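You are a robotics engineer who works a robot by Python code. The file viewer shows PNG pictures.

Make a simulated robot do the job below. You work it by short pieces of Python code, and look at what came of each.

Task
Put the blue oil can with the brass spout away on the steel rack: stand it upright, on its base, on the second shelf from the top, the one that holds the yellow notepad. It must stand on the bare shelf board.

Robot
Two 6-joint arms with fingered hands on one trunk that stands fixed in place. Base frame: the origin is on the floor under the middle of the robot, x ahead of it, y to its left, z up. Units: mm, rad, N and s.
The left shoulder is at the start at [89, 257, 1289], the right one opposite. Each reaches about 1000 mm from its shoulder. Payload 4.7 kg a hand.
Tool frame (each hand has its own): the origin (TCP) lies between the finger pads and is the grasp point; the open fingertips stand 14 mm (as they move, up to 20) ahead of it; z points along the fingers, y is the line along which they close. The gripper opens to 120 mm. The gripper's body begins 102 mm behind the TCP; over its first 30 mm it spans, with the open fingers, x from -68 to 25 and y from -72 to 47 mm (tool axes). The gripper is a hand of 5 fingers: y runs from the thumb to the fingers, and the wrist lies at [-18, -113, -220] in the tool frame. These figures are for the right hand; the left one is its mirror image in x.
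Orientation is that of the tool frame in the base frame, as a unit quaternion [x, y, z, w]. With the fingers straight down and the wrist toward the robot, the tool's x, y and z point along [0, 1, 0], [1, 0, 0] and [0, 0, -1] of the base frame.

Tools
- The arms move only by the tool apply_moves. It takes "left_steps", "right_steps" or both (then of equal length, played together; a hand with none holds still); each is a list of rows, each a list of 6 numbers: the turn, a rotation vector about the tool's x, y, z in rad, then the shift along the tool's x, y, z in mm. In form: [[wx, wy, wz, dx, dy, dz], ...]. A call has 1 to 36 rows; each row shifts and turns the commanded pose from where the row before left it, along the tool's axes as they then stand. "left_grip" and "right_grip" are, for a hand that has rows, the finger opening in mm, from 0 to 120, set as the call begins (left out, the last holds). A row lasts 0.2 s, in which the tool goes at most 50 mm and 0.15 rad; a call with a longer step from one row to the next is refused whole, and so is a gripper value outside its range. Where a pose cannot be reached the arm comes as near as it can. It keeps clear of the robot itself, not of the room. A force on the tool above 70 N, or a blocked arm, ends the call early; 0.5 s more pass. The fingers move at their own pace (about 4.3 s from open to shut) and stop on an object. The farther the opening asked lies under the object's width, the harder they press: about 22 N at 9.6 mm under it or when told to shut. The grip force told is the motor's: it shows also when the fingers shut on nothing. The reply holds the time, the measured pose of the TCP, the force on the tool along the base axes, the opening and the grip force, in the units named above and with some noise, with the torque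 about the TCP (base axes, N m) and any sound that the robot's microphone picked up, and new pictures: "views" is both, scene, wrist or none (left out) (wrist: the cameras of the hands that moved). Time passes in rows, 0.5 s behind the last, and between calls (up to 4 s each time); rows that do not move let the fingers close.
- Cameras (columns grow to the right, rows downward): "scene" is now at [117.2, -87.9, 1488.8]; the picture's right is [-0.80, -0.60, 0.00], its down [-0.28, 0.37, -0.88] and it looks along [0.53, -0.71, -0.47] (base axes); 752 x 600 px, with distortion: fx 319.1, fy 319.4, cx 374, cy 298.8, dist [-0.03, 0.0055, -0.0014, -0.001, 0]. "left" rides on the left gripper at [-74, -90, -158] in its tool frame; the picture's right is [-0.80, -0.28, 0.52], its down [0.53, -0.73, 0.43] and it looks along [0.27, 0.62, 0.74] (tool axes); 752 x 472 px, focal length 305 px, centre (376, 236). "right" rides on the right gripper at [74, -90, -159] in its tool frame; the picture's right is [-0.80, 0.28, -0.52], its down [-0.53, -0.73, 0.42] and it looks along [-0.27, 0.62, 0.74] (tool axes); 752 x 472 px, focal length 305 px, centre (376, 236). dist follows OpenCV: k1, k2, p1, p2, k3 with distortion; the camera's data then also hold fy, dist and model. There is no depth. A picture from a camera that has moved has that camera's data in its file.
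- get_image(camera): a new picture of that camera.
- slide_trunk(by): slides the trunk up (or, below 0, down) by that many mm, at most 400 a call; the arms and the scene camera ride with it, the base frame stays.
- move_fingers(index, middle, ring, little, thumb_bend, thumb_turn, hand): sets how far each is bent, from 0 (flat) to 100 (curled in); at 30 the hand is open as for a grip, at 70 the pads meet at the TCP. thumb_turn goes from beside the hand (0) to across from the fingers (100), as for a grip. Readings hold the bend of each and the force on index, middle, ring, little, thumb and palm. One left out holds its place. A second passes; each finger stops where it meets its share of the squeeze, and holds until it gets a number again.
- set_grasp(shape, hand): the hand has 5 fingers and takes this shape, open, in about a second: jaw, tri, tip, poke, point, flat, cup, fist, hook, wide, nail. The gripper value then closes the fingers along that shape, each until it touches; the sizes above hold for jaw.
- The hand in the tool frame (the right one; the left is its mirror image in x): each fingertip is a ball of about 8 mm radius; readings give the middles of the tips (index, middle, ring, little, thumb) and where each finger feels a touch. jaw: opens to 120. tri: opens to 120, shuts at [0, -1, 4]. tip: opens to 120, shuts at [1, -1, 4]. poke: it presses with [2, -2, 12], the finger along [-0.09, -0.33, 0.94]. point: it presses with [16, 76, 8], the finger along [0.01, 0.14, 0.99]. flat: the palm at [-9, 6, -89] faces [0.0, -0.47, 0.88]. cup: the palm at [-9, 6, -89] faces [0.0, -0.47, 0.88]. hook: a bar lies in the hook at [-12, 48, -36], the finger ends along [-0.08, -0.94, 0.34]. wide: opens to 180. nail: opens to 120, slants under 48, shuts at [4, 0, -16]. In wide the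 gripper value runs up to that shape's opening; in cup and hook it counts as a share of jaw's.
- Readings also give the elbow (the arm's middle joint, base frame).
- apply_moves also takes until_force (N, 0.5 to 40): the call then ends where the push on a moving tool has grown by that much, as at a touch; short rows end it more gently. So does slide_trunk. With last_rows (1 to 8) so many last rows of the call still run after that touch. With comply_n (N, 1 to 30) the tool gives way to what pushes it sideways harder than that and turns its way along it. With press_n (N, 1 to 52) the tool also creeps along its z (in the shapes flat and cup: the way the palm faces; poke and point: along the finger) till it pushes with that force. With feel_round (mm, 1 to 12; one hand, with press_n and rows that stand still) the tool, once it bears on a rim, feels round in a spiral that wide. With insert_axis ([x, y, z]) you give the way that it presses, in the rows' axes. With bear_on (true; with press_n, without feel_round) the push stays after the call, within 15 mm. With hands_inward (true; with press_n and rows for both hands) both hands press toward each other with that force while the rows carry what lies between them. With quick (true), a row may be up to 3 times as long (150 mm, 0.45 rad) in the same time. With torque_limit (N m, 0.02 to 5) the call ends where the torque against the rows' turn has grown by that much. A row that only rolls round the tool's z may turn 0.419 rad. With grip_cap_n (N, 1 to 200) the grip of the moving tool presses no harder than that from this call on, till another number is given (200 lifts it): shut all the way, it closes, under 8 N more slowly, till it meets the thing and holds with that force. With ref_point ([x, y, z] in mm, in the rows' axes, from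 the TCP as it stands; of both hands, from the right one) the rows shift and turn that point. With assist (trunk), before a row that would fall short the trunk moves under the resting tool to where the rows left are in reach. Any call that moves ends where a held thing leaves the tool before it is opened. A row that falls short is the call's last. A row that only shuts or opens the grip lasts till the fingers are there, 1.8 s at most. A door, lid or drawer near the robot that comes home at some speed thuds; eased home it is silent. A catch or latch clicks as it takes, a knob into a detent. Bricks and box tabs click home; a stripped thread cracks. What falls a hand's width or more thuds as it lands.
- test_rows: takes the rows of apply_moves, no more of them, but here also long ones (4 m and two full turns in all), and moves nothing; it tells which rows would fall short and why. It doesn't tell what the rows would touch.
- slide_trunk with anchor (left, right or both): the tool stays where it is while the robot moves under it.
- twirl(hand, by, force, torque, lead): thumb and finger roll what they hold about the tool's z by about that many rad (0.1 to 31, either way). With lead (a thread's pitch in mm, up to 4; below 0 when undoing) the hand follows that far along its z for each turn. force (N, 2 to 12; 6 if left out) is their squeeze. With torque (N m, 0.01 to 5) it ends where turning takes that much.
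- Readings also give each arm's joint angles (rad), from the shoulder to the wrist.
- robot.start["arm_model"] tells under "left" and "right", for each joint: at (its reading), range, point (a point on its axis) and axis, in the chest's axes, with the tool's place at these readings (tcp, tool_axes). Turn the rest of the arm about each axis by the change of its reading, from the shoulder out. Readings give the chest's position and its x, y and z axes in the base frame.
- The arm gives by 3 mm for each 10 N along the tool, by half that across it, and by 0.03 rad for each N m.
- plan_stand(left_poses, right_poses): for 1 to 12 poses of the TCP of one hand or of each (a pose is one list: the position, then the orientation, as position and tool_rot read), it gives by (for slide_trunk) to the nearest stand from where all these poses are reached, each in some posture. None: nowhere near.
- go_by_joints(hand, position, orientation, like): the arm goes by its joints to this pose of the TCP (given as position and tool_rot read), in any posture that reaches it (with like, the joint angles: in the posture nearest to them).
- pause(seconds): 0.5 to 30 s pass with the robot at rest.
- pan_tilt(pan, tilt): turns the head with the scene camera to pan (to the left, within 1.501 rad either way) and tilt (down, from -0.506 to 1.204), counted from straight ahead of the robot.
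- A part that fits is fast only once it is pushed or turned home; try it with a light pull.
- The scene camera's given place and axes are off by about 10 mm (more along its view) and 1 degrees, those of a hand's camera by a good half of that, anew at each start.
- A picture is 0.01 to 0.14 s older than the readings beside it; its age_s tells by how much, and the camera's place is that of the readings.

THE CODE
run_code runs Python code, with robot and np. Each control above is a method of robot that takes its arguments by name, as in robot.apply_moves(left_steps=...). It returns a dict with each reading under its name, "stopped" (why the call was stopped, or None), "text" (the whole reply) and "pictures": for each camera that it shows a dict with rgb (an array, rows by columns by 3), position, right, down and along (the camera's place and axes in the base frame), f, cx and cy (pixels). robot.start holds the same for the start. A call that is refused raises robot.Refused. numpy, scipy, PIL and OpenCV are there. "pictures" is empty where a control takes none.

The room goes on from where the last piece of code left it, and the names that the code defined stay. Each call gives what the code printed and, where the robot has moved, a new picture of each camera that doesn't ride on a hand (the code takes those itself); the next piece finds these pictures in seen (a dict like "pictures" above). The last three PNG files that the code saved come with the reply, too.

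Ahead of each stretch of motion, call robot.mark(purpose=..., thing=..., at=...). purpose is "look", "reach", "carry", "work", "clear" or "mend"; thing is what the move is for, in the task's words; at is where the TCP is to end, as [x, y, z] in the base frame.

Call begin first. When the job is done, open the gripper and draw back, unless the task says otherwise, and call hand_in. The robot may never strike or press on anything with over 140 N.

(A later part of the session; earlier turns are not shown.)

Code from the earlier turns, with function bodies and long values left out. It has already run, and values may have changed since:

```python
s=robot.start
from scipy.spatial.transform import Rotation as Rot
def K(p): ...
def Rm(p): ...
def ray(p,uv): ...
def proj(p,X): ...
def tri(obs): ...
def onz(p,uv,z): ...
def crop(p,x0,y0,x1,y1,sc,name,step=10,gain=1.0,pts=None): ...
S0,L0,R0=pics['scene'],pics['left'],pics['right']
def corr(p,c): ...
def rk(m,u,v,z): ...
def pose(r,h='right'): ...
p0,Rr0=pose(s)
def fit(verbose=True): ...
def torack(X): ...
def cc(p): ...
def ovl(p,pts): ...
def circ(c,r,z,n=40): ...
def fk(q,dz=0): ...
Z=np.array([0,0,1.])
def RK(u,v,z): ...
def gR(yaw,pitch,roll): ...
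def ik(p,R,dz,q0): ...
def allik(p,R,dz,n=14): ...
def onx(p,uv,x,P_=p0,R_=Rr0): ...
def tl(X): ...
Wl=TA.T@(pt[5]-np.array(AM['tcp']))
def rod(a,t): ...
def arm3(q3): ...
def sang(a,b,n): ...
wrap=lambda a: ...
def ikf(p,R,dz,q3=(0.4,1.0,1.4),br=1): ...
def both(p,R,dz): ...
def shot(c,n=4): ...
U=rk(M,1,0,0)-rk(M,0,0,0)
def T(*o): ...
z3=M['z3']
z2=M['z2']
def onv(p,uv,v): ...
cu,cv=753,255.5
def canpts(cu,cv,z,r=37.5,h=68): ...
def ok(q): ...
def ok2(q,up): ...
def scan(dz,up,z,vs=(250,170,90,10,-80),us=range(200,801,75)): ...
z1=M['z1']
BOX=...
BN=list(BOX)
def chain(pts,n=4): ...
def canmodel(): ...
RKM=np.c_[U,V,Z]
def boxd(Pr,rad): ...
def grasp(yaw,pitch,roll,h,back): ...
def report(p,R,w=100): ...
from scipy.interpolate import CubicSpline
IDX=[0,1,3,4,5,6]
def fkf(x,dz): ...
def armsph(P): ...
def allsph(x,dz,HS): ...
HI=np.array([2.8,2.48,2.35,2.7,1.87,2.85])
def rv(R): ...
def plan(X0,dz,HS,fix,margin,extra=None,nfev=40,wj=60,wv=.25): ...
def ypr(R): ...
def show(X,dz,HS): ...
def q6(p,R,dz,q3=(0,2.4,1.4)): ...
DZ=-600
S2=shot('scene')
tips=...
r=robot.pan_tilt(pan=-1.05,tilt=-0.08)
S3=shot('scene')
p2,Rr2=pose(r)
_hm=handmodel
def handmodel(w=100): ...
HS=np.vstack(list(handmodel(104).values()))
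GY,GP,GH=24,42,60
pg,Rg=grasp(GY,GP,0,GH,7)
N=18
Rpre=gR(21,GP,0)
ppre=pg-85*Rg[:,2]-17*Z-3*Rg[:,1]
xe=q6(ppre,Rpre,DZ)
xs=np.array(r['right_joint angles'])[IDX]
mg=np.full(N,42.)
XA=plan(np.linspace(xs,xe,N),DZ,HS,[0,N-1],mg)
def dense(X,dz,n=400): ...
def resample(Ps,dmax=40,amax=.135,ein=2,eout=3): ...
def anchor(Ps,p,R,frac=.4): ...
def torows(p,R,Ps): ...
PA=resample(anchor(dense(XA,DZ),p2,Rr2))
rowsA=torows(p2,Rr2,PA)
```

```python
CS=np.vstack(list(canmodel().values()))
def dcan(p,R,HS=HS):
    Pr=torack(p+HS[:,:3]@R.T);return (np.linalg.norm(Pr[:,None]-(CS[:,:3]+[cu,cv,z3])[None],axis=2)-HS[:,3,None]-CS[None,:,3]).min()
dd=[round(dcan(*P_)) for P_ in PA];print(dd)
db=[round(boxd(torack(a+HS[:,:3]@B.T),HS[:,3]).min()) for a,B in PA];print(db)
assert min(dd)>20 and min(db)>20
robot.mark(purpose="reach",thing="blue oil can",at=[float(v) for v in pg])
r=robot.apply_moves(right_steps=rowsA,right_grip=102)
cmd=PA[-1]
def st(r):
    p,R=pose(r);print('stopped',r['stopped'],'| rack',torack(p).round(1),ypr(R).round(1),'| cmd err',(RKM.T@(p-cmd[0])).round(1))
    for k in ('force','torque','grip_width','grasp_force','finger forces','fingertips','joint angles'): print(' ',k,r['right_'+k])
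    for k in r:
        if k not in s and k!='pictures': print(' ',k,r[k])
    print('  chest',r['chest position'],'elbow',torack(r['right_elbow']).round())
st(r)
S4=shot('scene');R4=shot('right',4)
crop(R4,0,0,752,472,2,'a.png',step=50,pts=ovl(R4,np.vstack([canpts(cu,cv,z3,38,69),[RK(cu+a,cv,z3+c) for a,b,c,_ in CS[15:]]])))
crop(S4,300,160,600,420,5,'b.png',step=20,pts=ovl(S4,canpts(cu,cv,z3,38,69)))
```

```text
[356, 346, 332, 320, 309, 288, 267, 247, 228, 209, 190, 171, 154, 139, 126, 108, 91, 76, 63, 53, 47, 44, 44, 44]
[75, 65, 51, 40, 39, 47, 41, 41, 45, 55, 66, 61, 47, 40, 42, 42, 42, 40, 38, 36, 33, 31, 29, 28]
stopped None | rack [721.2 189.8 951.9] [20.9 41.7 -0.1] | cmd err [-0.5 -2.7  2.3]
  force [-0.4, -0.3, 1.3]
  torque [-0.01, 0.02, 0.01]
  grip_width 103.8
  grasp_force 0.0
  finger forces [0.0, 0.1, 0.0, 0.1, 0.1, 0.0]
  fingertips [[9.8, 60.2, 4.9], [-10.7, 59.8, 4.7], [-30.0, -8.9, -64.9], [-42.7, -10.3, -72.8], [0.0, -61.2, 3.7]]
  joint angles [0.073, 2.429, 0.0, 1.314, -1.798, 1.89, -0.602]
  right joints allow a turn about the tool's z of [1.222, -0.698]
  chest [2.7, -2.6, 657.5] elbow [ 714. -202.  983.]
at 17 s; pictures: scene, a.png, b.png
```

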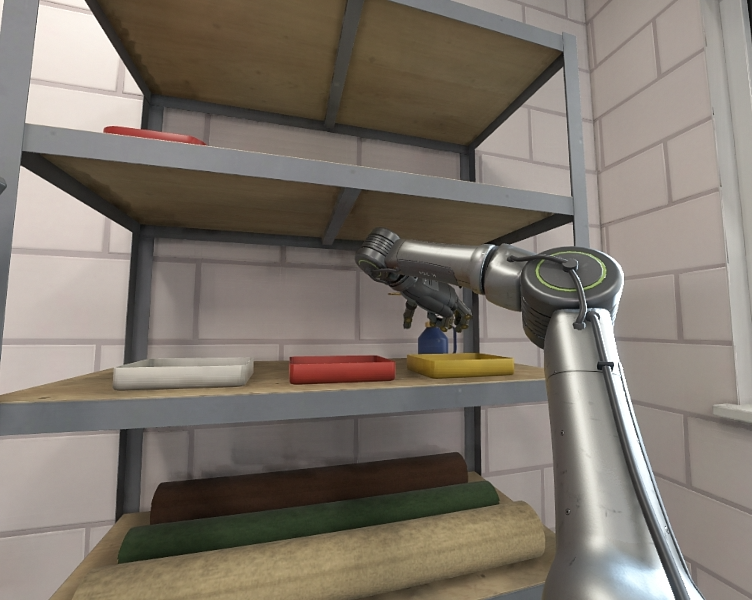

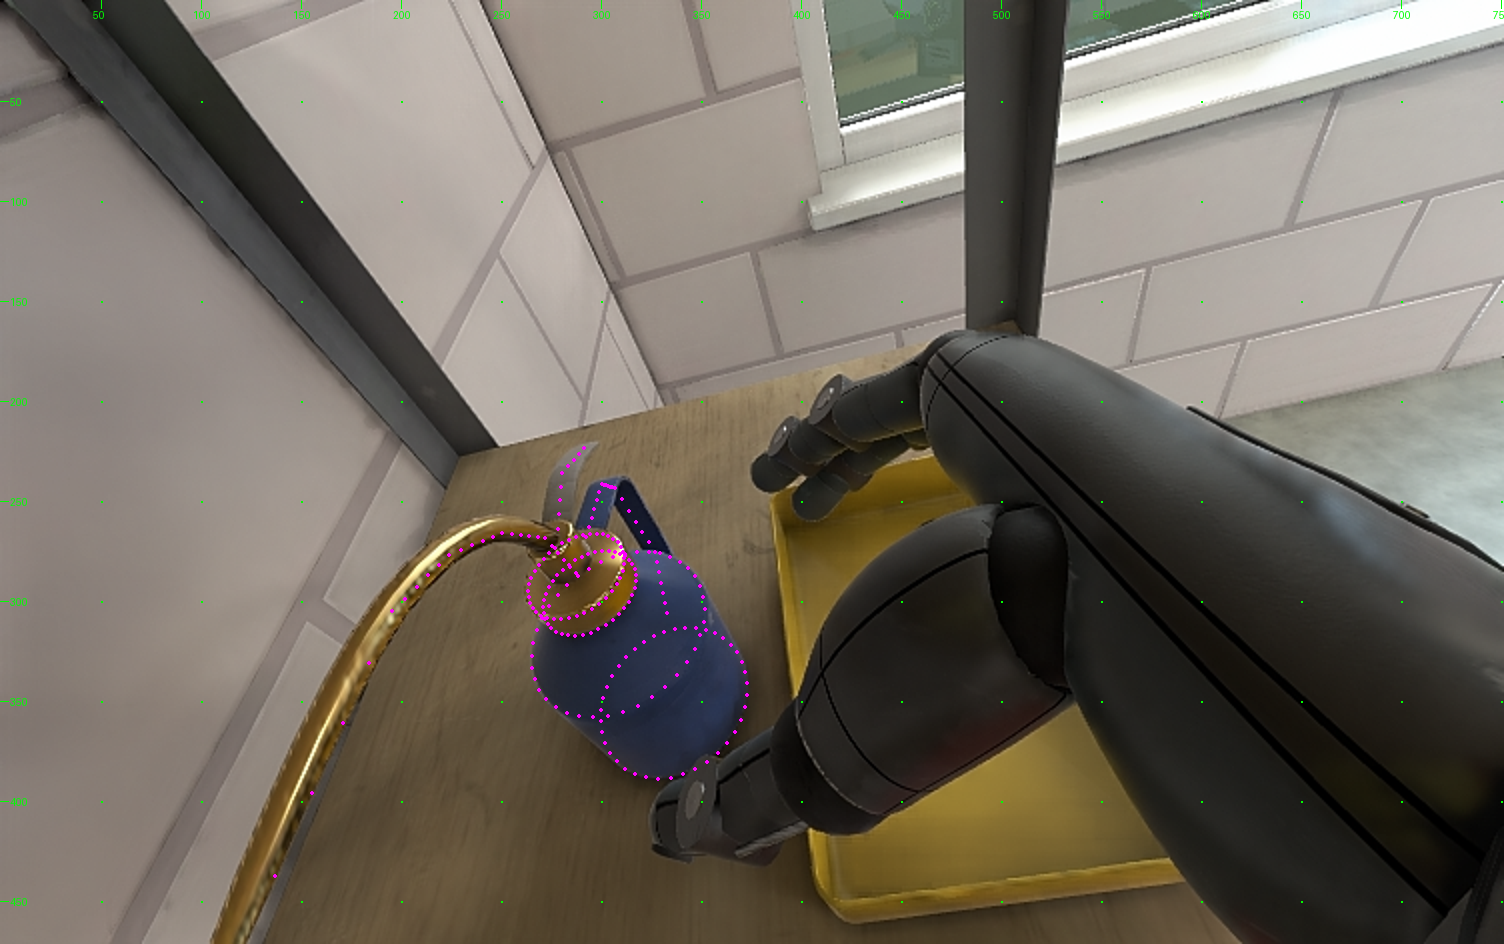

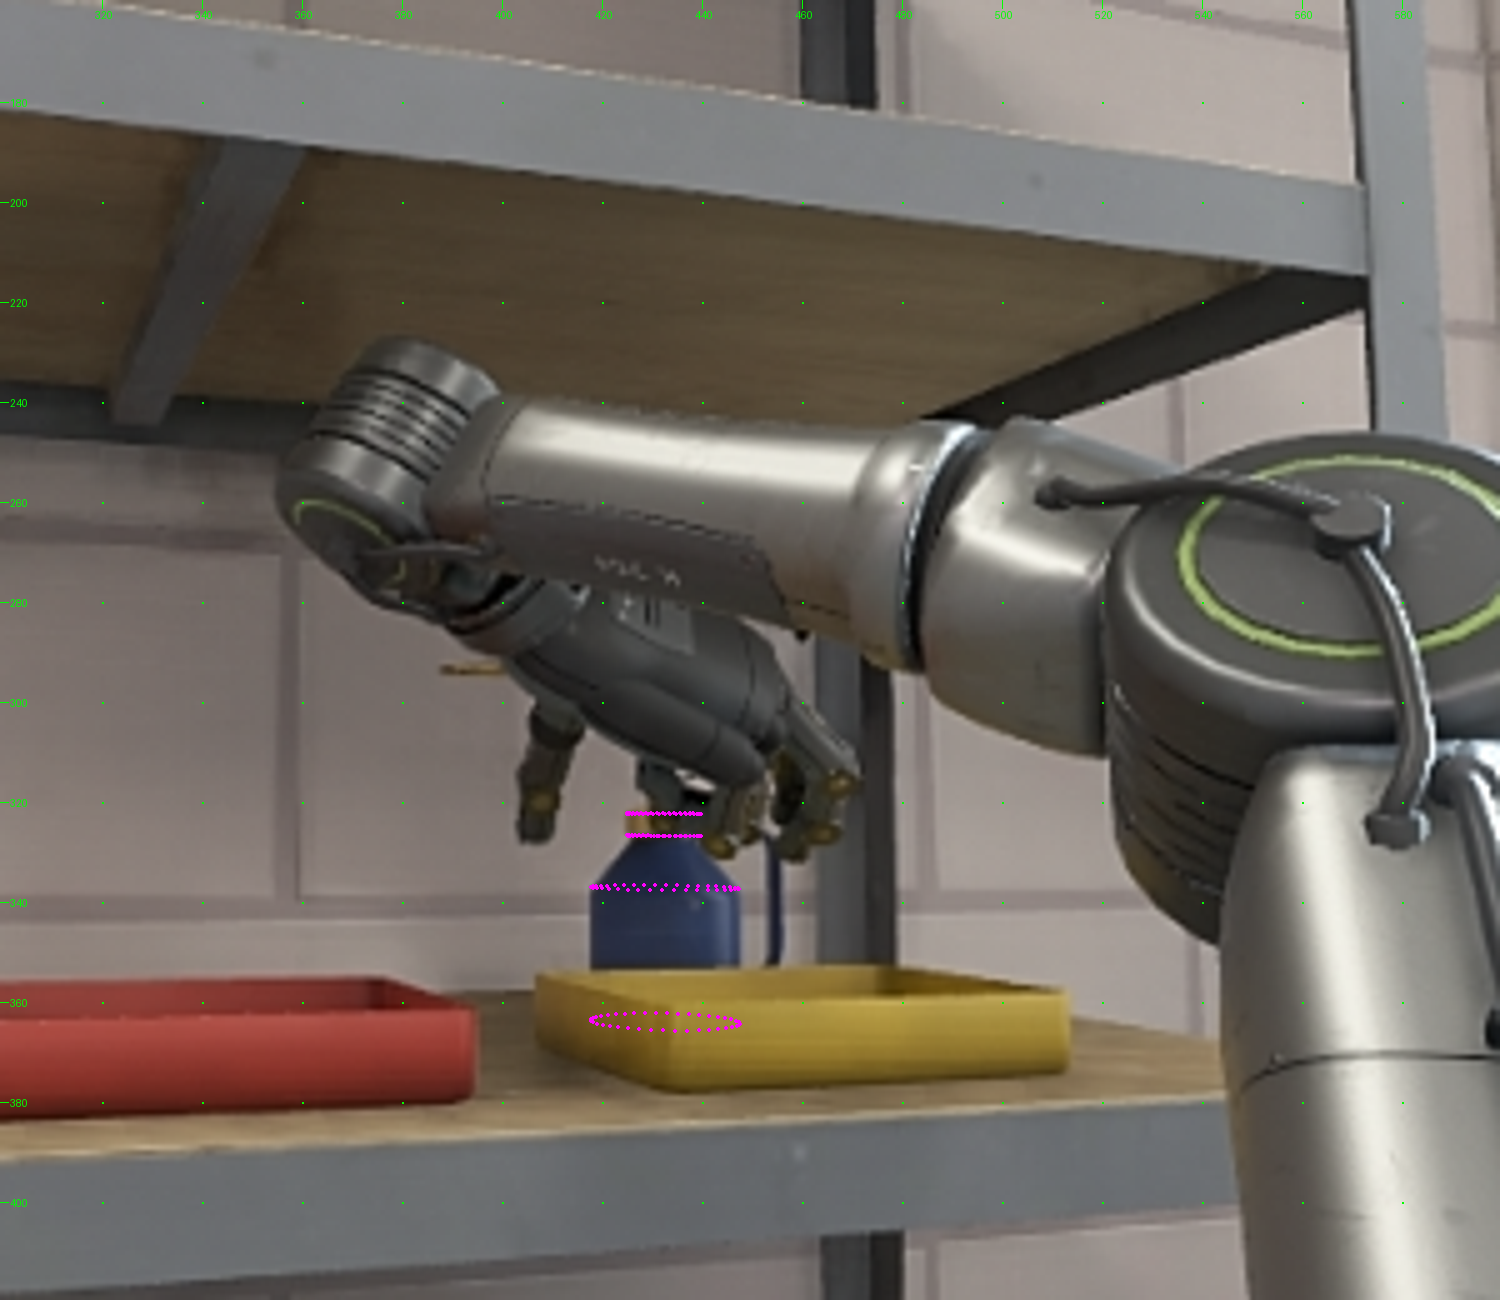

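```python
def now(n=4):
    rs=[robot.get_image(camera='right') for i in range(n)]
    p=np.mean([pose(a)[0] for a in rs],0);R=Rot.from_quat([a['right_tool_rot'] for a in rs]).mean().as_matrix();return p,R,rs[-1]
pn,Rn,rn=now();st(rn)
tips=pn+np.array(rn['right_fingertips'])@Rn.T
crop(R4,240,190,460,450,5,'a.png',gain=1.8,pts=ovl(R4,np.vstack([tips,canpts(cu,cv,z3,38,69),[RK(u,185,z3+36) for u in range(651,839,10)]])))
crop(S4,390,280,490,380,12,'b.png',gain=1.4,pts=ovl(S4,np.vstack([tips,canpts(cu,cv,z3,38,69),pn+np.vstack([handmodel()['little'],handmodel()['ring']])[:,:3]@Rn.T])))
```

```text
Traceback (most recent call last):
  File "code25", line 4, in <module>
    pn,Rn,rn=now();st(rn)
             ~~~^^
  File "code25", line 3, in now
    p=np.mean([pose(a)[0] for a in rs],0);R=Rot.from_quat([a['right_tool_rot'] for a in rs]).mean().as_matrix();return p,R,rs[-1]
               ~~~~^^^
  File "code5", line 28, in pose
    def pose(r,h='right'): return np.array(r[h+'_position'],float),Rot.from_quat(r[h+'_tool_rot']).as_matrix()
                                           ~^^^^^^^^^^^^^^^
KeyError: 'right_position'
at 17 s; pictures: none, as the robot has not moved
```

```python
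Rtc=Rr0.T@Rm(R0);ptc=Rr0.T@(R0['position']-p0);print(ptc)
def now(n=3):
    qs=[robot.get_image(camera='right')['pictures']['right'] for i in range(n)]
    R=Rot.from_matrix([Rm(q)@Rtc.T for q in qs]).mean().as_matrix();return np.mean([q['position'] for q in qs],0)-R@ptc,R
pn,Rn=now();print(torack(pn),ypr(Rn),torack(cmd[0]))
tips=pn+np.array(r['right_fingertips'])@Rn.T
crop(R4,240,190,460,450,5,'a.png',gain=1.8,pts=ovl(R4,np.vstack([tips,canpts(cu,cv,z3,38,69),[RK(u,185,z3+36) for u in range(651,839,10)]])))
crop(S4,390,280,490,380,12,'b.png',gain=1.4,pts=ovl(S4,np.vstack([tips,canpts(cu,cv,z3,38,69),pn+np.vstack([handmodel()['little'],handmodel()['ring']])[:,:3]@Rn.T])))
```

```text
[  73.06   -91.694 -157.6  ]
[723.38  188.315 953.973] [21.014 41.861 -0.028] [721.718 192.477 949.625]
at 17 s; pictures: a.png, b.png
```

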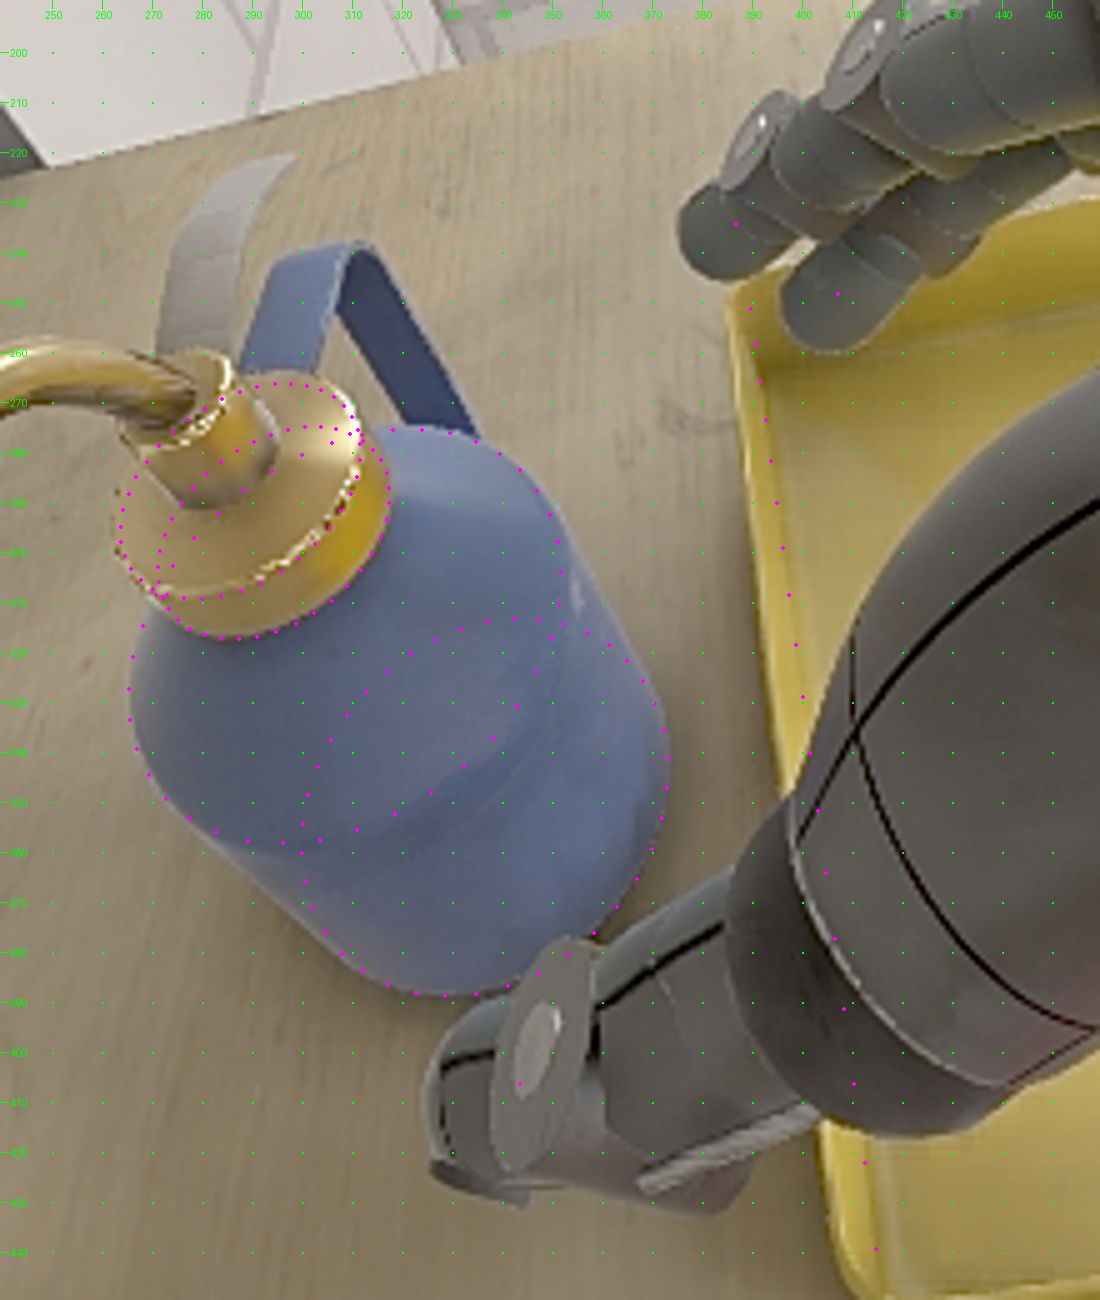

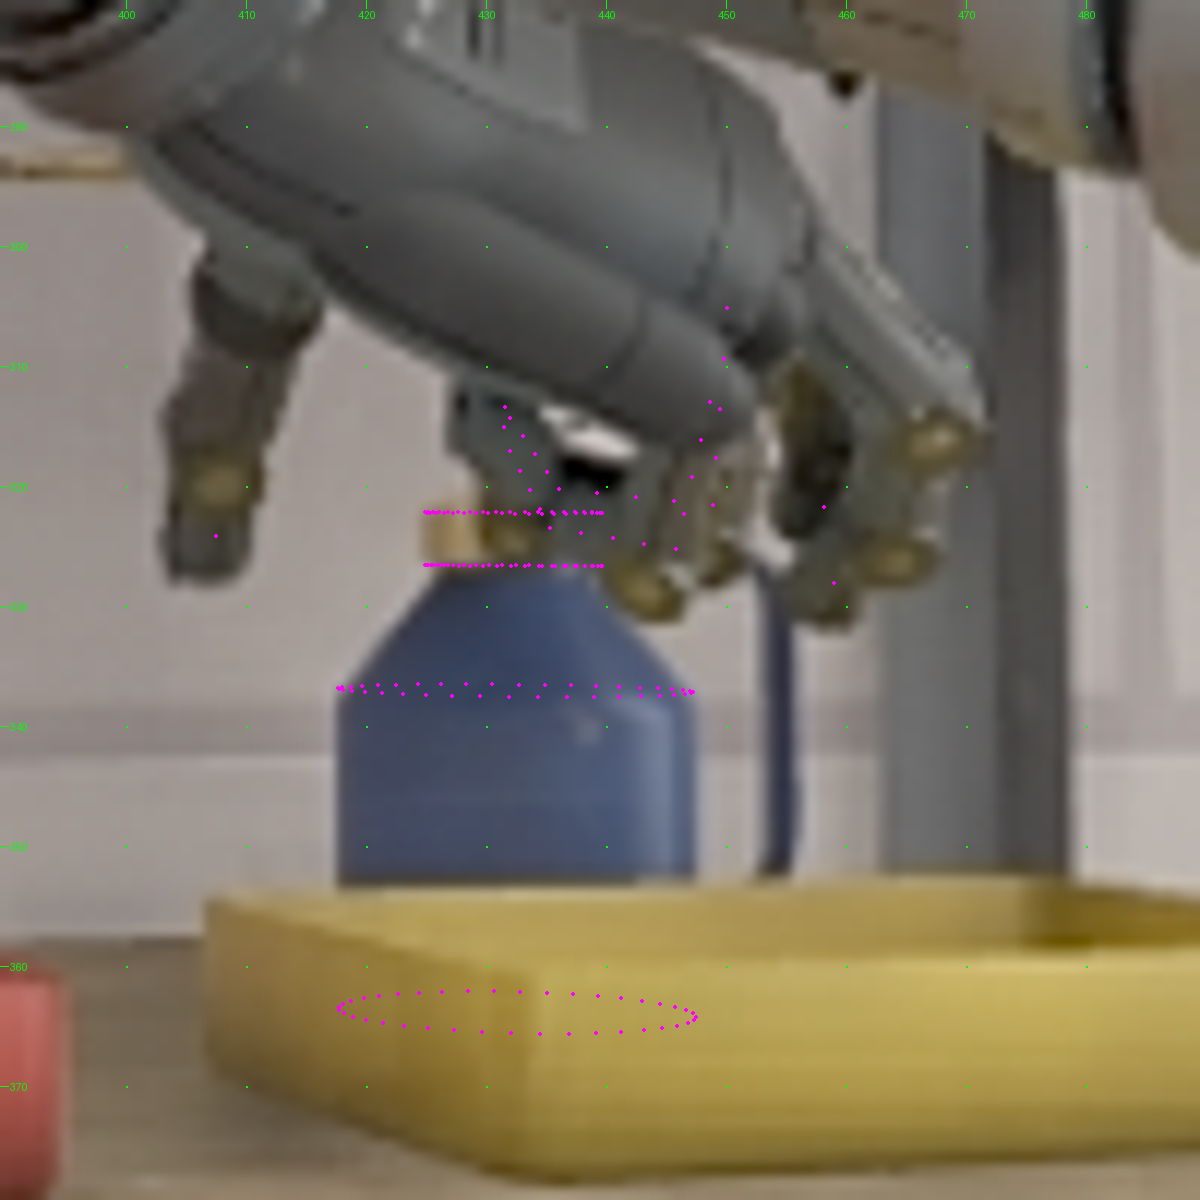

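```python
ptc=np.array([74,-90,-158.6]);pn,Rn=now();print(torack(pn))
GY,GP,GH=24,43,58.5
pg,Rg=grasp(GY,GP,0,GH,4);print(report(pg,Rg,95),q6(pg,Rg,DZ))
def line(a,b,fs):
    return [(a[0]+f*(b[0]-a[0]),a[1]@Rot.from_rotvec(f*rv(a[1].T@b[1])).as_matrix()) for f in fs]
Ps=line((pn,Rn),(pg,Rg),[.12,.34,.58,.78,.92,1,1])
robot.mark(purpose="reach",thing="blue oil can",at=[float(v) for v in pg])
r=robot.apply_moves(right_steps=torows(pn,Rn,Ps),right_grip=94);cmd=Ps[-1];st(r)
S5=shot('scene');R5=shot('right',4)
pn,Rn=now();print(torack(pn)-torack(pg))
tips=pn+np.array(r['right_fingertips'])@Rn.T;print(torack(tips)-[cu,cv,z3])
crop(R5,200,150,480,472,4,'a.png',gain=1.8,pts=ovl(R5,np.vstack([tips,canpts(cu,cv,z3,38,67)])))
crop(S5,380,280,490,385,11,'b.png',gain=1.4,pts=ovl(S5,np.vstack([tips,canpts(cu,cv,z3,38,67)])))
```

```text
[721.84  189.032 952.606]
{'index-handle': 4, 'middle-handle': 17, 'ring-yellow': 17, 'little-yellow': 9} [-0.19   2.412  1.107 -1.731  1.721 -0.615]
stopped None | rack [751.1 251.8 906. ] [24.2 43.   0.1] | cmd err [-0.2 -0.  -2.2]
  force [-0.4, -0.2, -1.1]
  torque [-0.04, 0.01, 0.02]
  grip_width 93.1
  grasp_force 0.1
  finger forces [0.0, 0.0, 0.1, 0.0, 0.0, 0.0]
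  fingertips [[9.5, 54.8, 4.0], [-9.7, 55.3, 3.2], [-30.2, -9.6, -64.9], [-43.7, -9.9, -73.6], [0.7, -56.7, 3.6]]
  joint angles [-0.168, 2.409, 0.0, 1.122, -1.745, 1.738, -0.611]
  right joints allow a turn about the tool's z of [0.698, -0.698]
  chest [2.9, -2.8, 657.5] elbow [ 693. -160.  965.]
[ 1.473 -0.272 -1.32 ]
[[ 53.678 -17.807  61.502]
 [ 48.542 -30.523  48.031]
 [-36.844 -62.012  79.456]
 [-43.496 -76.1    75.544]
 [-50.592  22.153  55.108]]
at 18 s; pictures: scene, a.png, b.png
```

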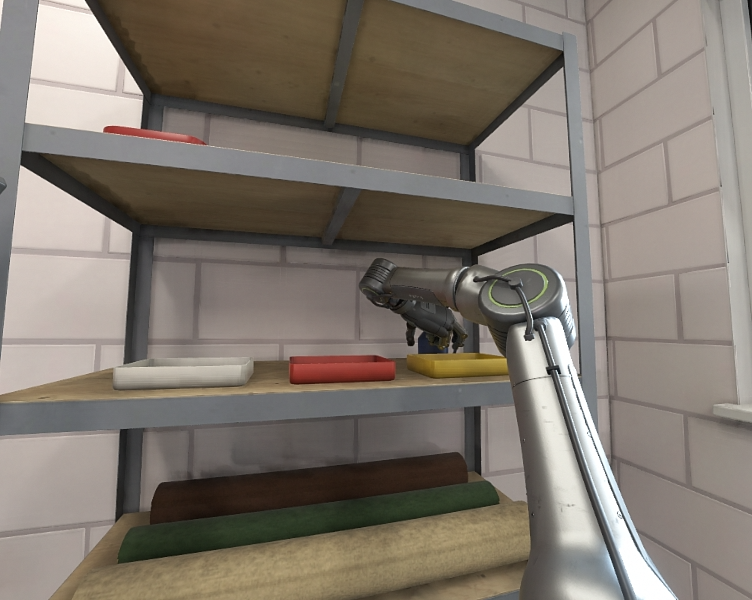

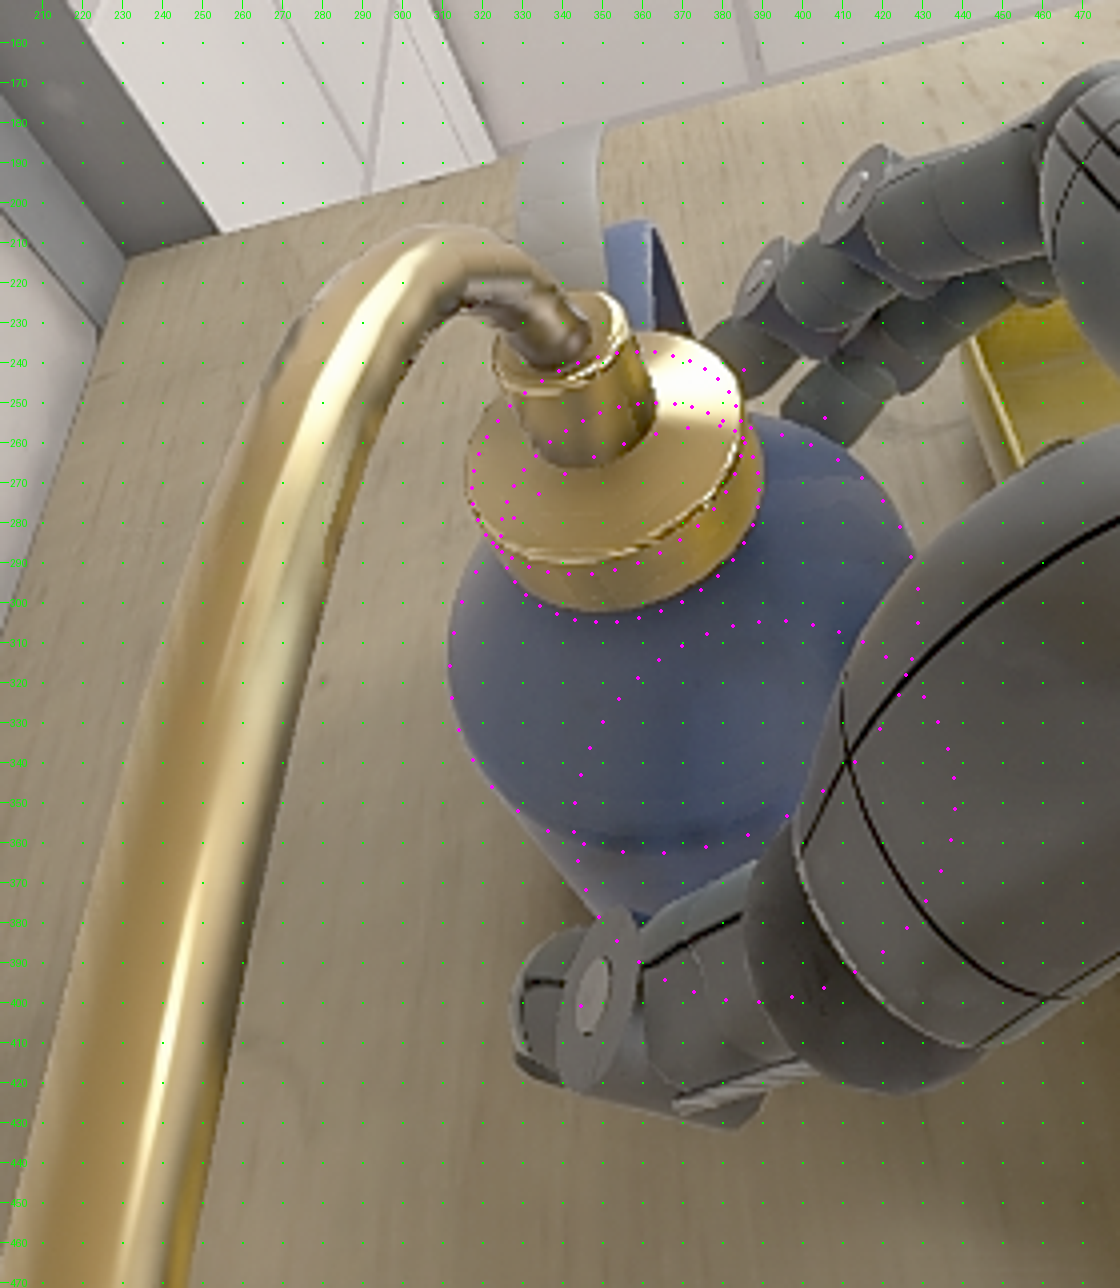

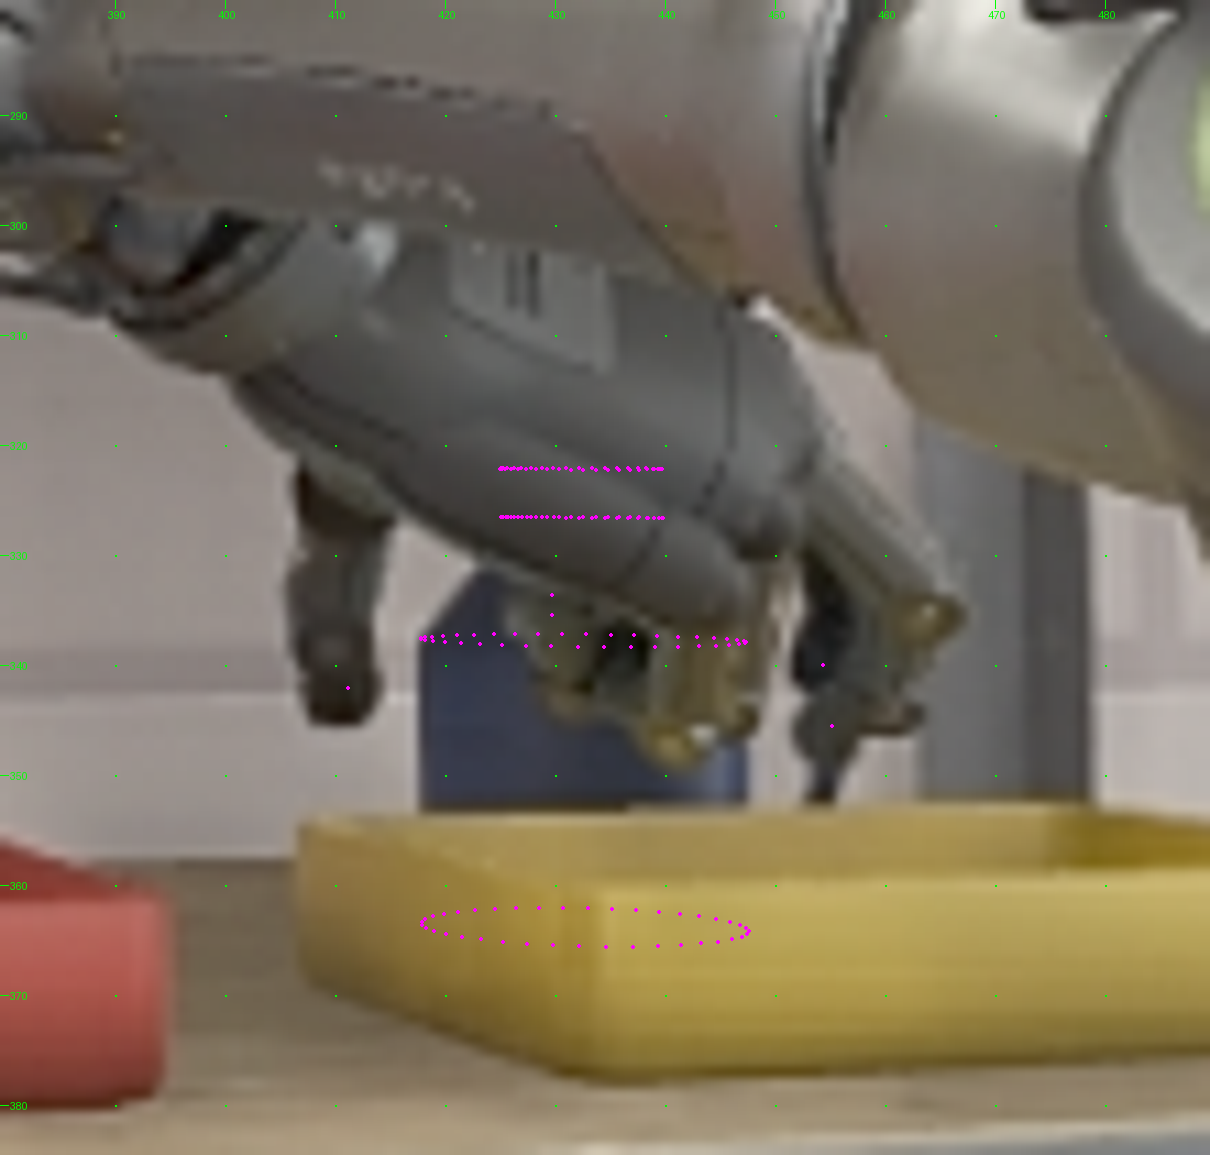

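```python
r=robot.apply_moves(right_steps=[[0]*6],right_grip=60);st(r)
print(r['text'])
S6=shot('scene');R6=shot('right',4)
pn,Rn=now();print(torack(pn)-torack(pg))
tips=pn+np.array(r['right_fingertips'])@Rn.T;print(torack(tips)-[cu,cv,z3])
crop(R6,200,150,480,472,4,'a.png',gain=1.8,pts=ovl(R6,np.vstack([tips,canpts(cu,cv,z3,38,67)])))
crop(S6,380,280,490,385,11,'b.png',gain=1.4,pts=ovl(S6,np.vstack([tips,canpts(cu,cv,z3,38,67)])))
```

```text
stopped None | rack [751.3 252.  906.2] [24.2 43.   0.1] | cmd err [-0.   0.2 -2. ]
  force [-0.8, -0.3, 0.6]
  torque [0.02, 0.05, 0.03]
  grip_width 67.2
  grasp_force 18.2
  finger forces [10.6, 9.7, 0.0, 0.0, 20.2, 0.0]
  fingertips [[10.6, 41.9, 5.1], [-10.7, 41.9, 4.2], [-29.9, -8.4, -75.4], [-42.7, -8.4, -81.5], [0.0, -44.8, 3.5]]
  joint angles [-0.168, 2.409, 0.0, 1.122, -1.745, 1.737, -0.611]
  left_mean force [0.0, 0.0, -0.03]
  right_mean force [0.09, -0.23, 0.19]
  right_touch [[10.4, 37.1, 4.5], [-9.7, 36.6, 4.7], None, None, [0.4, -39.4, 3.0]]
  right joints allow a turn about the tool's z of [0.698, -0.698]
  chest [2.9, -2.8, 657.5] elbow [ 693. -160.  965.]
clock: 19.9
left_position: [703.5, -85.1, 911.5]
left_tool_rot: [0.706, 0.708, -0.001, -0.002]
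left_force: [-0.4, -1.2, 1.3]
left_mean force: [0.0, 0.0, -0.03]
left_torque: [-0.01, -0.01, 0.0]
left_grip_width: 119.5
left_grasp_force: 0.0
left_shape: jaw
left_bend: [30.0, 30.0, 30.0, 30.0, 30.0, 97.0]
left_finger forces: [0.1, 0.0, 0.0, 0.0, 0.0, 0.1]
left_fingertips: [[-6.4, 68.1, 4.8], [12.8, 68.7, 5.1], [33.4, 68.8, -0.4], [51.7, 67.5, -22.4], [0.7, -69.3, 2.8]]
left_joint angles: [2.119, 0.054, 0.0, 0.581, 0.218, -1.967, 0.522]
left_elbow: [424.8, 84.6, 890.5]
right_position: [384.7, -888.9, 906.2]
right_tool_rot: [0.755, -0.52, 0.328, 0.227]
right_force: [-0.8, -0.3, 0.6]
right_mean force: [0.09, -0.23, 0.19]
right_torque: [0.02, 0.05, 0.03]
right_grip_width: 67.2
right_grasp_force: 18.2
right_shape: tri
right_bend: [47.0, 47.0, 100.0, 100.0, 48.0, 99.0]
right_finger forces: [10.6, 9.7, 0.0, 0.0, 20.2, 0.0]
right_fingertips: [[10.6, 41.9, 5.1], [-10.7, 41.9, 4.2], [-29.9, -8.4, -75.4], [-42.7, -8.4, -81.5], [0.0, -44.8, 3.5]]
right_touch: [[10.4, 37.1, 4.5], [-9.7, 36.6, 4.7], -, -, [0.4, -39.4, 3.0]]
right_joint angles: [-0.168, 2.409, 0.0, 1.122, -1.745, 1.737, -0.611]
right_elbow: [134.4, -556.3, 965.3]
right joints allow a turn about the tool's z of: [0.698, -0.698]
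trunk travel left (down, up): [-133.0, 807.0]
chest position: [2.9, -2.8, 657.5]
chest axes: [[1.0, 0.0, -0.0036], [0.0, 1.0, 0.0031], [0.0036, -0.0031, 1.0]]
head pan, tilt: [-1.049, -0.079]
[ 1.75  -0.112 -1.096]
[[ 42.83  -10.947  61.702]
 [ 36.608 -24.819  46.757]
 [-38.525 -69.169  87.043]
 [-43.933 -81.207  81.857]
 [-39.686  16.938  54.974]]
at 20 s; pictures: scene, a.png, b.png
```

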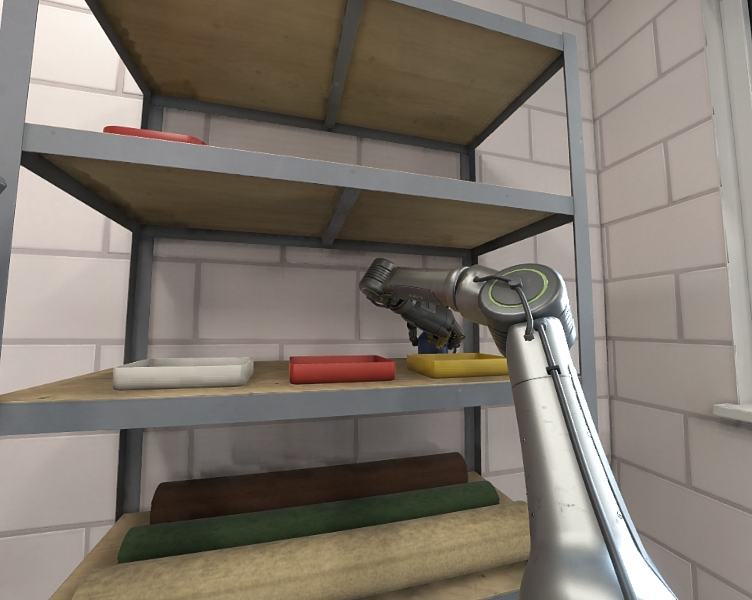

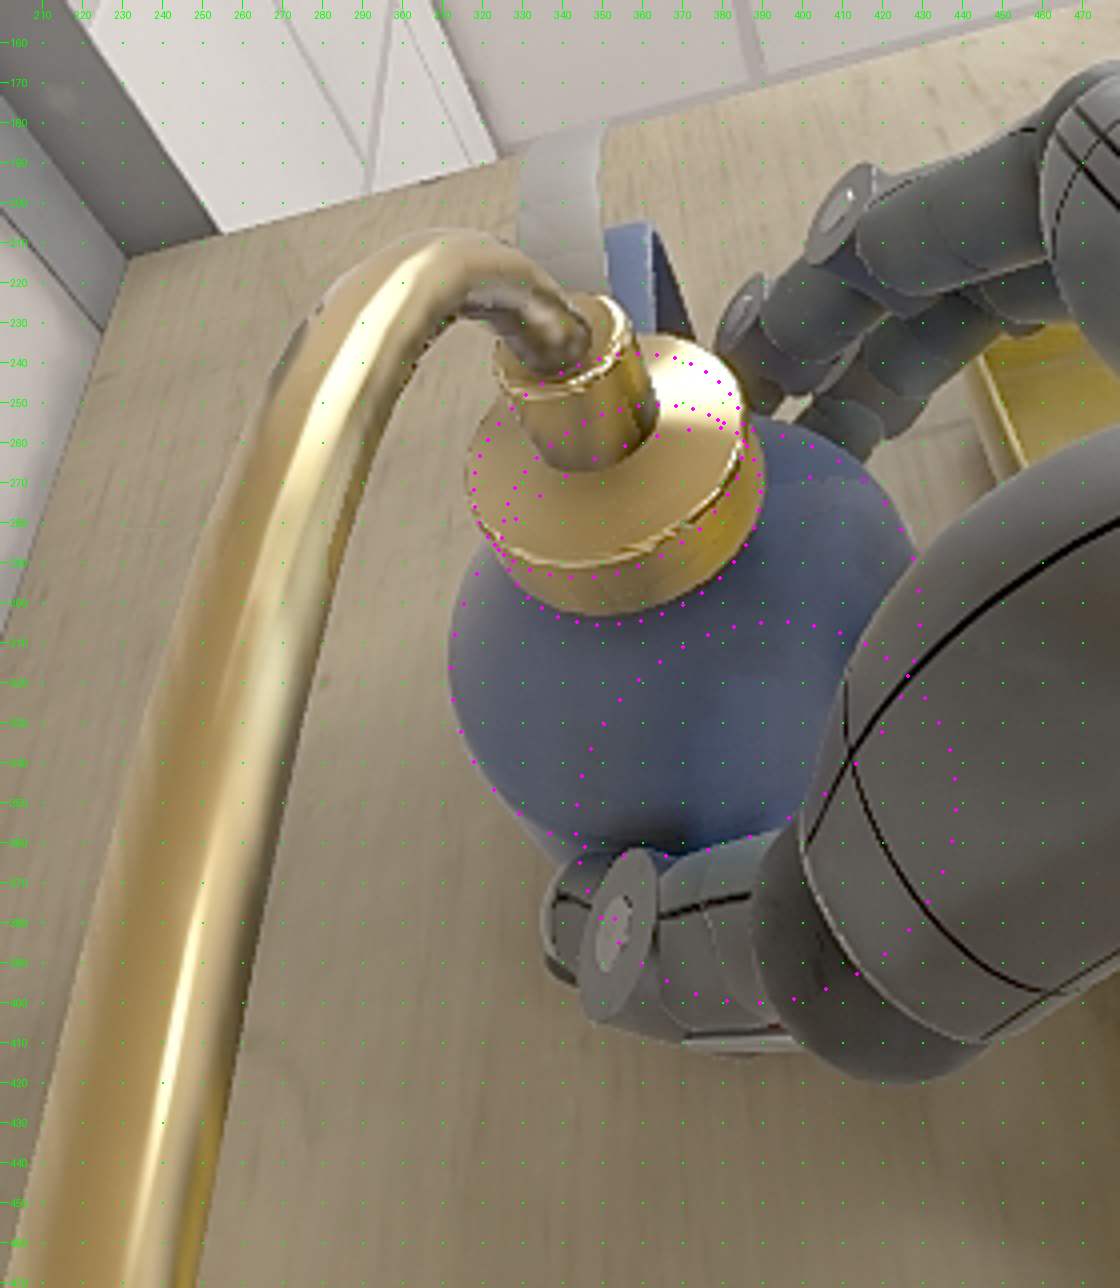

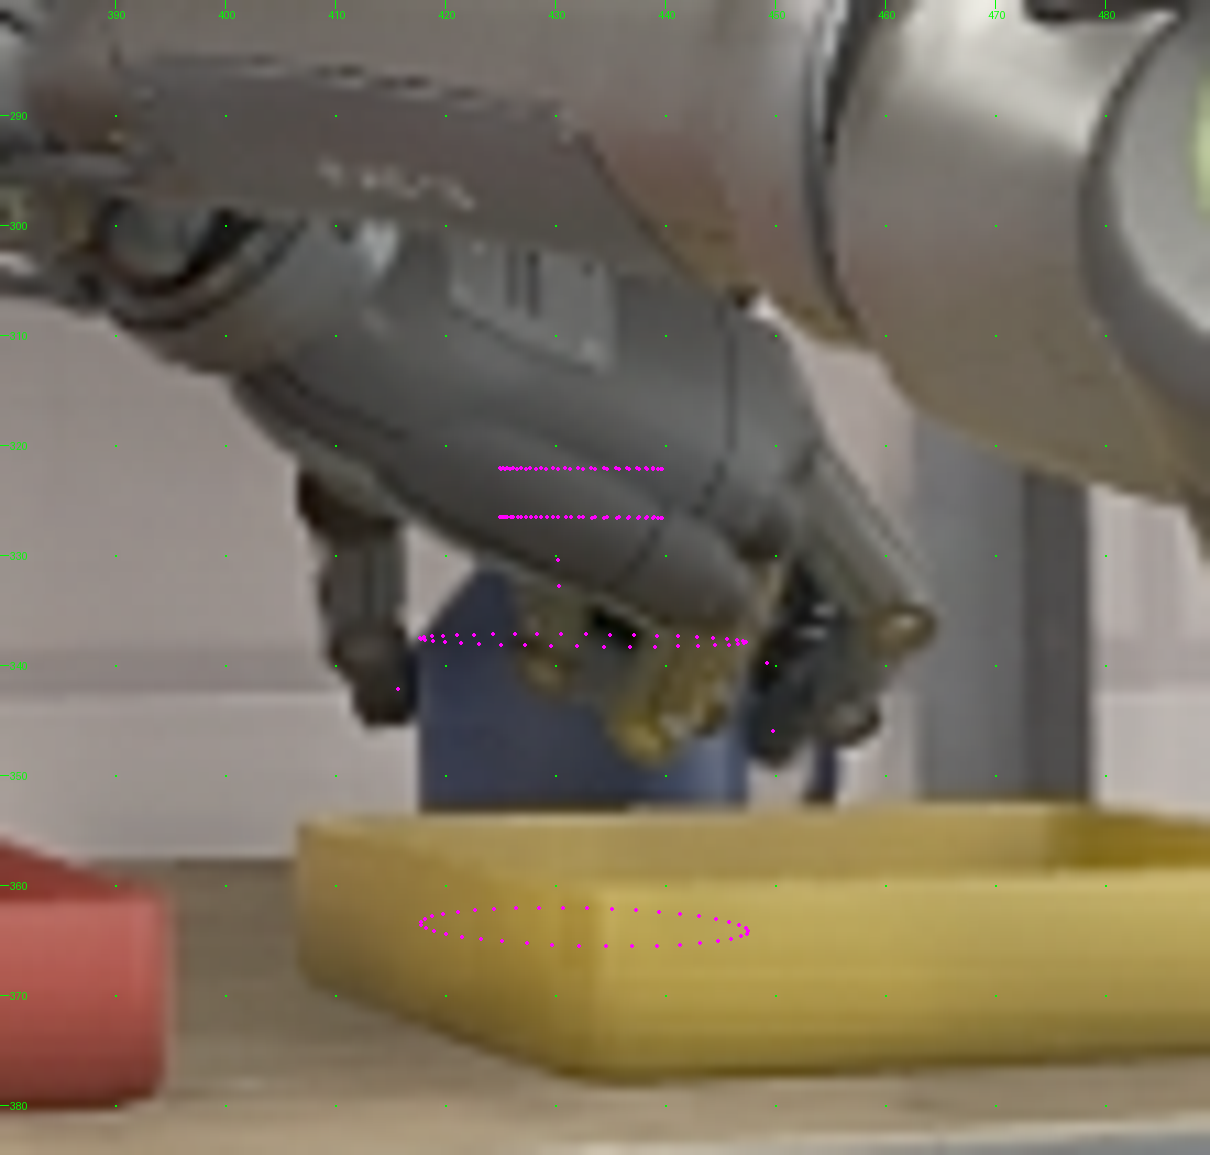

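```python
pG,RG=pose(r);pG=(pG+pn)/2
BOX['yellow']=(649,840,47,189,z3,z3+36.5);BOX['red']=(390,582,46,190,z3,z3+36.5);BOX['box']=(55,240,100,240,z2,z2+72);BL=np.array([BOX[k] for k in BN],float)
CT=np.c_[(np.array([RK(cu+a,cv+b,z3+c) for a,b,c,_ in CS])-pG)@RG,CS[:,3]]
cbase=RG.T@(RK(cu,cv,z3)-pG);upT=RG.T@Z
HC=np.vstack(list(handmodel(70).values())+[CT])
HI[1]=2.5
N=18
def exB(i,p,R):
    u=R@upT;Pr=torack(p+HC[:,:3]@R.T)
    return [220*u[0],220*u[1],(3*max(0,(Pr[:,1]+HC[:,3]).max()+40) if i==N-1 else 0),.3*(p[2]-pG[2]-56)]
plift=pG+52*Z-6*U;Rlift=gR(21,43,0)
xs=q6(plift,Rlift,DZ);xe=q6(RK(470,-110,pG[2]+55),gR(-60,43,0),DZ,(.8,2.4,2));print(xs,xe)
XB=plan(np.linspace(xs,xe,N),DZ,HC,[0],np.full(N,21.),exB,wv=.2)
show(XB,DZ,HC)
```

```text
[-0.23   2.483  0.954 -1.661  1.669 -0.775] [ 0.941  2.565  2.075 -1.135  1.452 -1.092]
[746. 252. 959.] [21. 43. -0.] [-0.23  2.48  0.95 -1.66  1.67 -0.78] hand s2 18 arm s2 34 elb [ 663. -165.  983.]
[724. 252. 957.] [17. 43.  0.] [-0.18  2.48  1.03 -1.66  1.65 -0.77] hand s2 20 arm s2 36 elb [ 669. -173.  987.]
[703. 252. 956.] [12. 43.  0.] [-0.13  2.48  1.11 -1.66  1.62 -0.77] hand s2 21 arm s2 37 elb [ 675. -181.  990.]
[681. 248. 956.] [ 7. 43.  0.] [-0.08  2.48  1.18 -1.66  1.59 -0.78] hand s2 21 arm s2 38 elb [ 683. -190.  993.]
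[661. 241. 957.] [ 3. 43.  0.] [-0.03  2.48  1.25 -1.66  1.58 -0.78] hand s2 20 arm s2 37 elb [ 692. -199.  995.]
[641. 230. 958.] [-2. 43.  1.] [ 0.04  2.48  1.33 -1.67  1.57 -0.79] hand yellow 19 arm s2 37 elb [ 703. -209.  995.]
[622. 212. 960.] [-6. 42.  1.] [ 0.13  2.47  1.42 -1.68  1.57 -0.79] hand s2 18 arm s2 36 elb [ 718. -220.  994.]
[604. 188. 961.] [-11.  42.   1.] [ 0.22  2.45  1.52 -1.68  1.59 -0.8 ] hand red 17 arm s2 35 elb [ 735. -231.  990.]
[588. 160. 961.] [-15.  42.   1.] [ 0.33  2.44  1.62 -1.68  1.62 -0.8 ] hand s2 18 arm s2 43 elb [ 754. -241.  983.]
[573. 130. 962.] [-20.  42.   1.] [ 0.43  2.43  1.72 -1.66  1.65 -0.81] hand s2 17 arm s2 62 elb [ 771. -251.  976.]
[561.  98. 963.] [-24.  42.   1.] [ 0.52  2.42  1.79 -1.63  1.67 -0.83] hand s2 18 arm s2 86 elb [ 786. -261.  969.]
[550.  67. 964.] [-28.  43.   0.] [ 0.61  2.42  1.85 -1.58  1.68 -0.86] hand red 20 arm s2 111 elb [ 799. -272.  963.]
[542.  37. 964.] [-32.  43.   0.] [ 0.69  2.43  1.91 -1.52  1.69 -0.88] hand red 21 arm s2 138 elb [ 810. -283.  956.]
[534.   7. 964.] [-37.  43.   0.] [ 0.77  2.44  1.95 -1.47  1.69 -0.91] hand red 21 arm s2 165 elb [ 821. -294.  950.]
[529. -23. 964.] [-41.  43.   0.] [ 0.84  2.45  2.   -1.41  1.69 -0.93] hand red 37 arm s2 192 elb [ 832. -305.  942.]
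[524. -52. 963.] [-45.  43.   0.] [ 0.91  2.46  2.03 -1.34  1.68 -0.97] hand red 58 arm s2 217 elb [ 842. -317.  935.]
[521. -82. 962.] [-49.  43.   0.] [ 0.98  2.48  2.06 -1.27  1.67 -1.  ] hand s3 72 arm s2 242 elb [ 852. -329.  926.]
[ 518. -111.  961.] [-53.  43.   0.] [ 1.05  2.5   2.08 -1.2   1.65 -1.04] hand s3 91 arm s2 266 elb [ 861. -341.  917.]
at 20 s; pictures: none, as the robot has not moved
```

```python
PB=resample(anchor(dense(XB,DZ),plift,Rlift),dmax=27,amax=.08,ein=2,eout=3)
Ps=[(pG+52*Z*f-6*U*f*f,gR(24.2-3.2*f*f,43,0)) for f in (.1,.32,.6,.85,1)]
rows=torows(pG,RG,Ps)
print(len(PB),robot.test_rows(right_steps=rows+torows(plift,Rlift,PB))['text'])
PL=RK(745,175,z2+(pG[2]-z3))
robot.mark(purpose="carry",thing="blue oil can",at=[float(v) for v in PL])
r=robot.apply_moves(right_steps=rows);cmd=Ps[-1];st(r)
S7=shot('scene');R7=shot('right',4)
pn,Rn=now();print(torack(pn))
def heldpts(p,R): return p+((canpts(cu,cv,z3,38,67)-pG)@RG)@R.T
crop(R7,200,150,480,472,4,'a.png',gain=1.8,pts=ovl(R7,heldpts(pn,Rn)))
crop(S7,320,180,520,385,6,'b.png',gain=1.4,pts=ovl(S7,heldpts(pn,Rn)))
```

```text
22 every row is in reach
right fingertips at the last pose, as now bent (base frame): [[309.0, -506.0, 966.0], [294.0, -508.0, 951.0], [217.0, -469.0, 991.0], [203.0, -472.0, 985.0], [289.0, -421.0, 959.0]]
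stopped None | rack [745.4 250.2 958.8] [20.8 42.7  0. ] | cmd err [-0.8 -1.7  0.1]
  force [-0.9, 0.9, -3.0]
  torque [-0.01, -0.02, 0.01]
  grip_width 67.4
  grasp_force 16.6
  finger forces [8.6, 7.9, 0.0, 0.0, 16.6, 0.1]
  fingertips [[11.6, 42.1, 4.4], [-10.2, 42.0, 4.8], [-30.3, -6.5, -78.1], [-44.2, -5.6, -83.2], [0.9, -44.9, 3.2]]
  joint angles [-0.194, 2.482, 0.0, 0.981, -1.681, 1.684, -0.766]
  right_touch [[10.9, 36.4, 3.9], [-10.4, 37.0, 5.2], None, None, [-0.2, -38.8, 2.9]]
  right joints allow a turn about the tool's z of [0.349, -0.873]
  chest [2.0, -2.6, 656.5] elbow [ 669. -171.  985.]
[745.982 249.623 960.197]
at 22 s; pictures: scene, a.png, b.png
```

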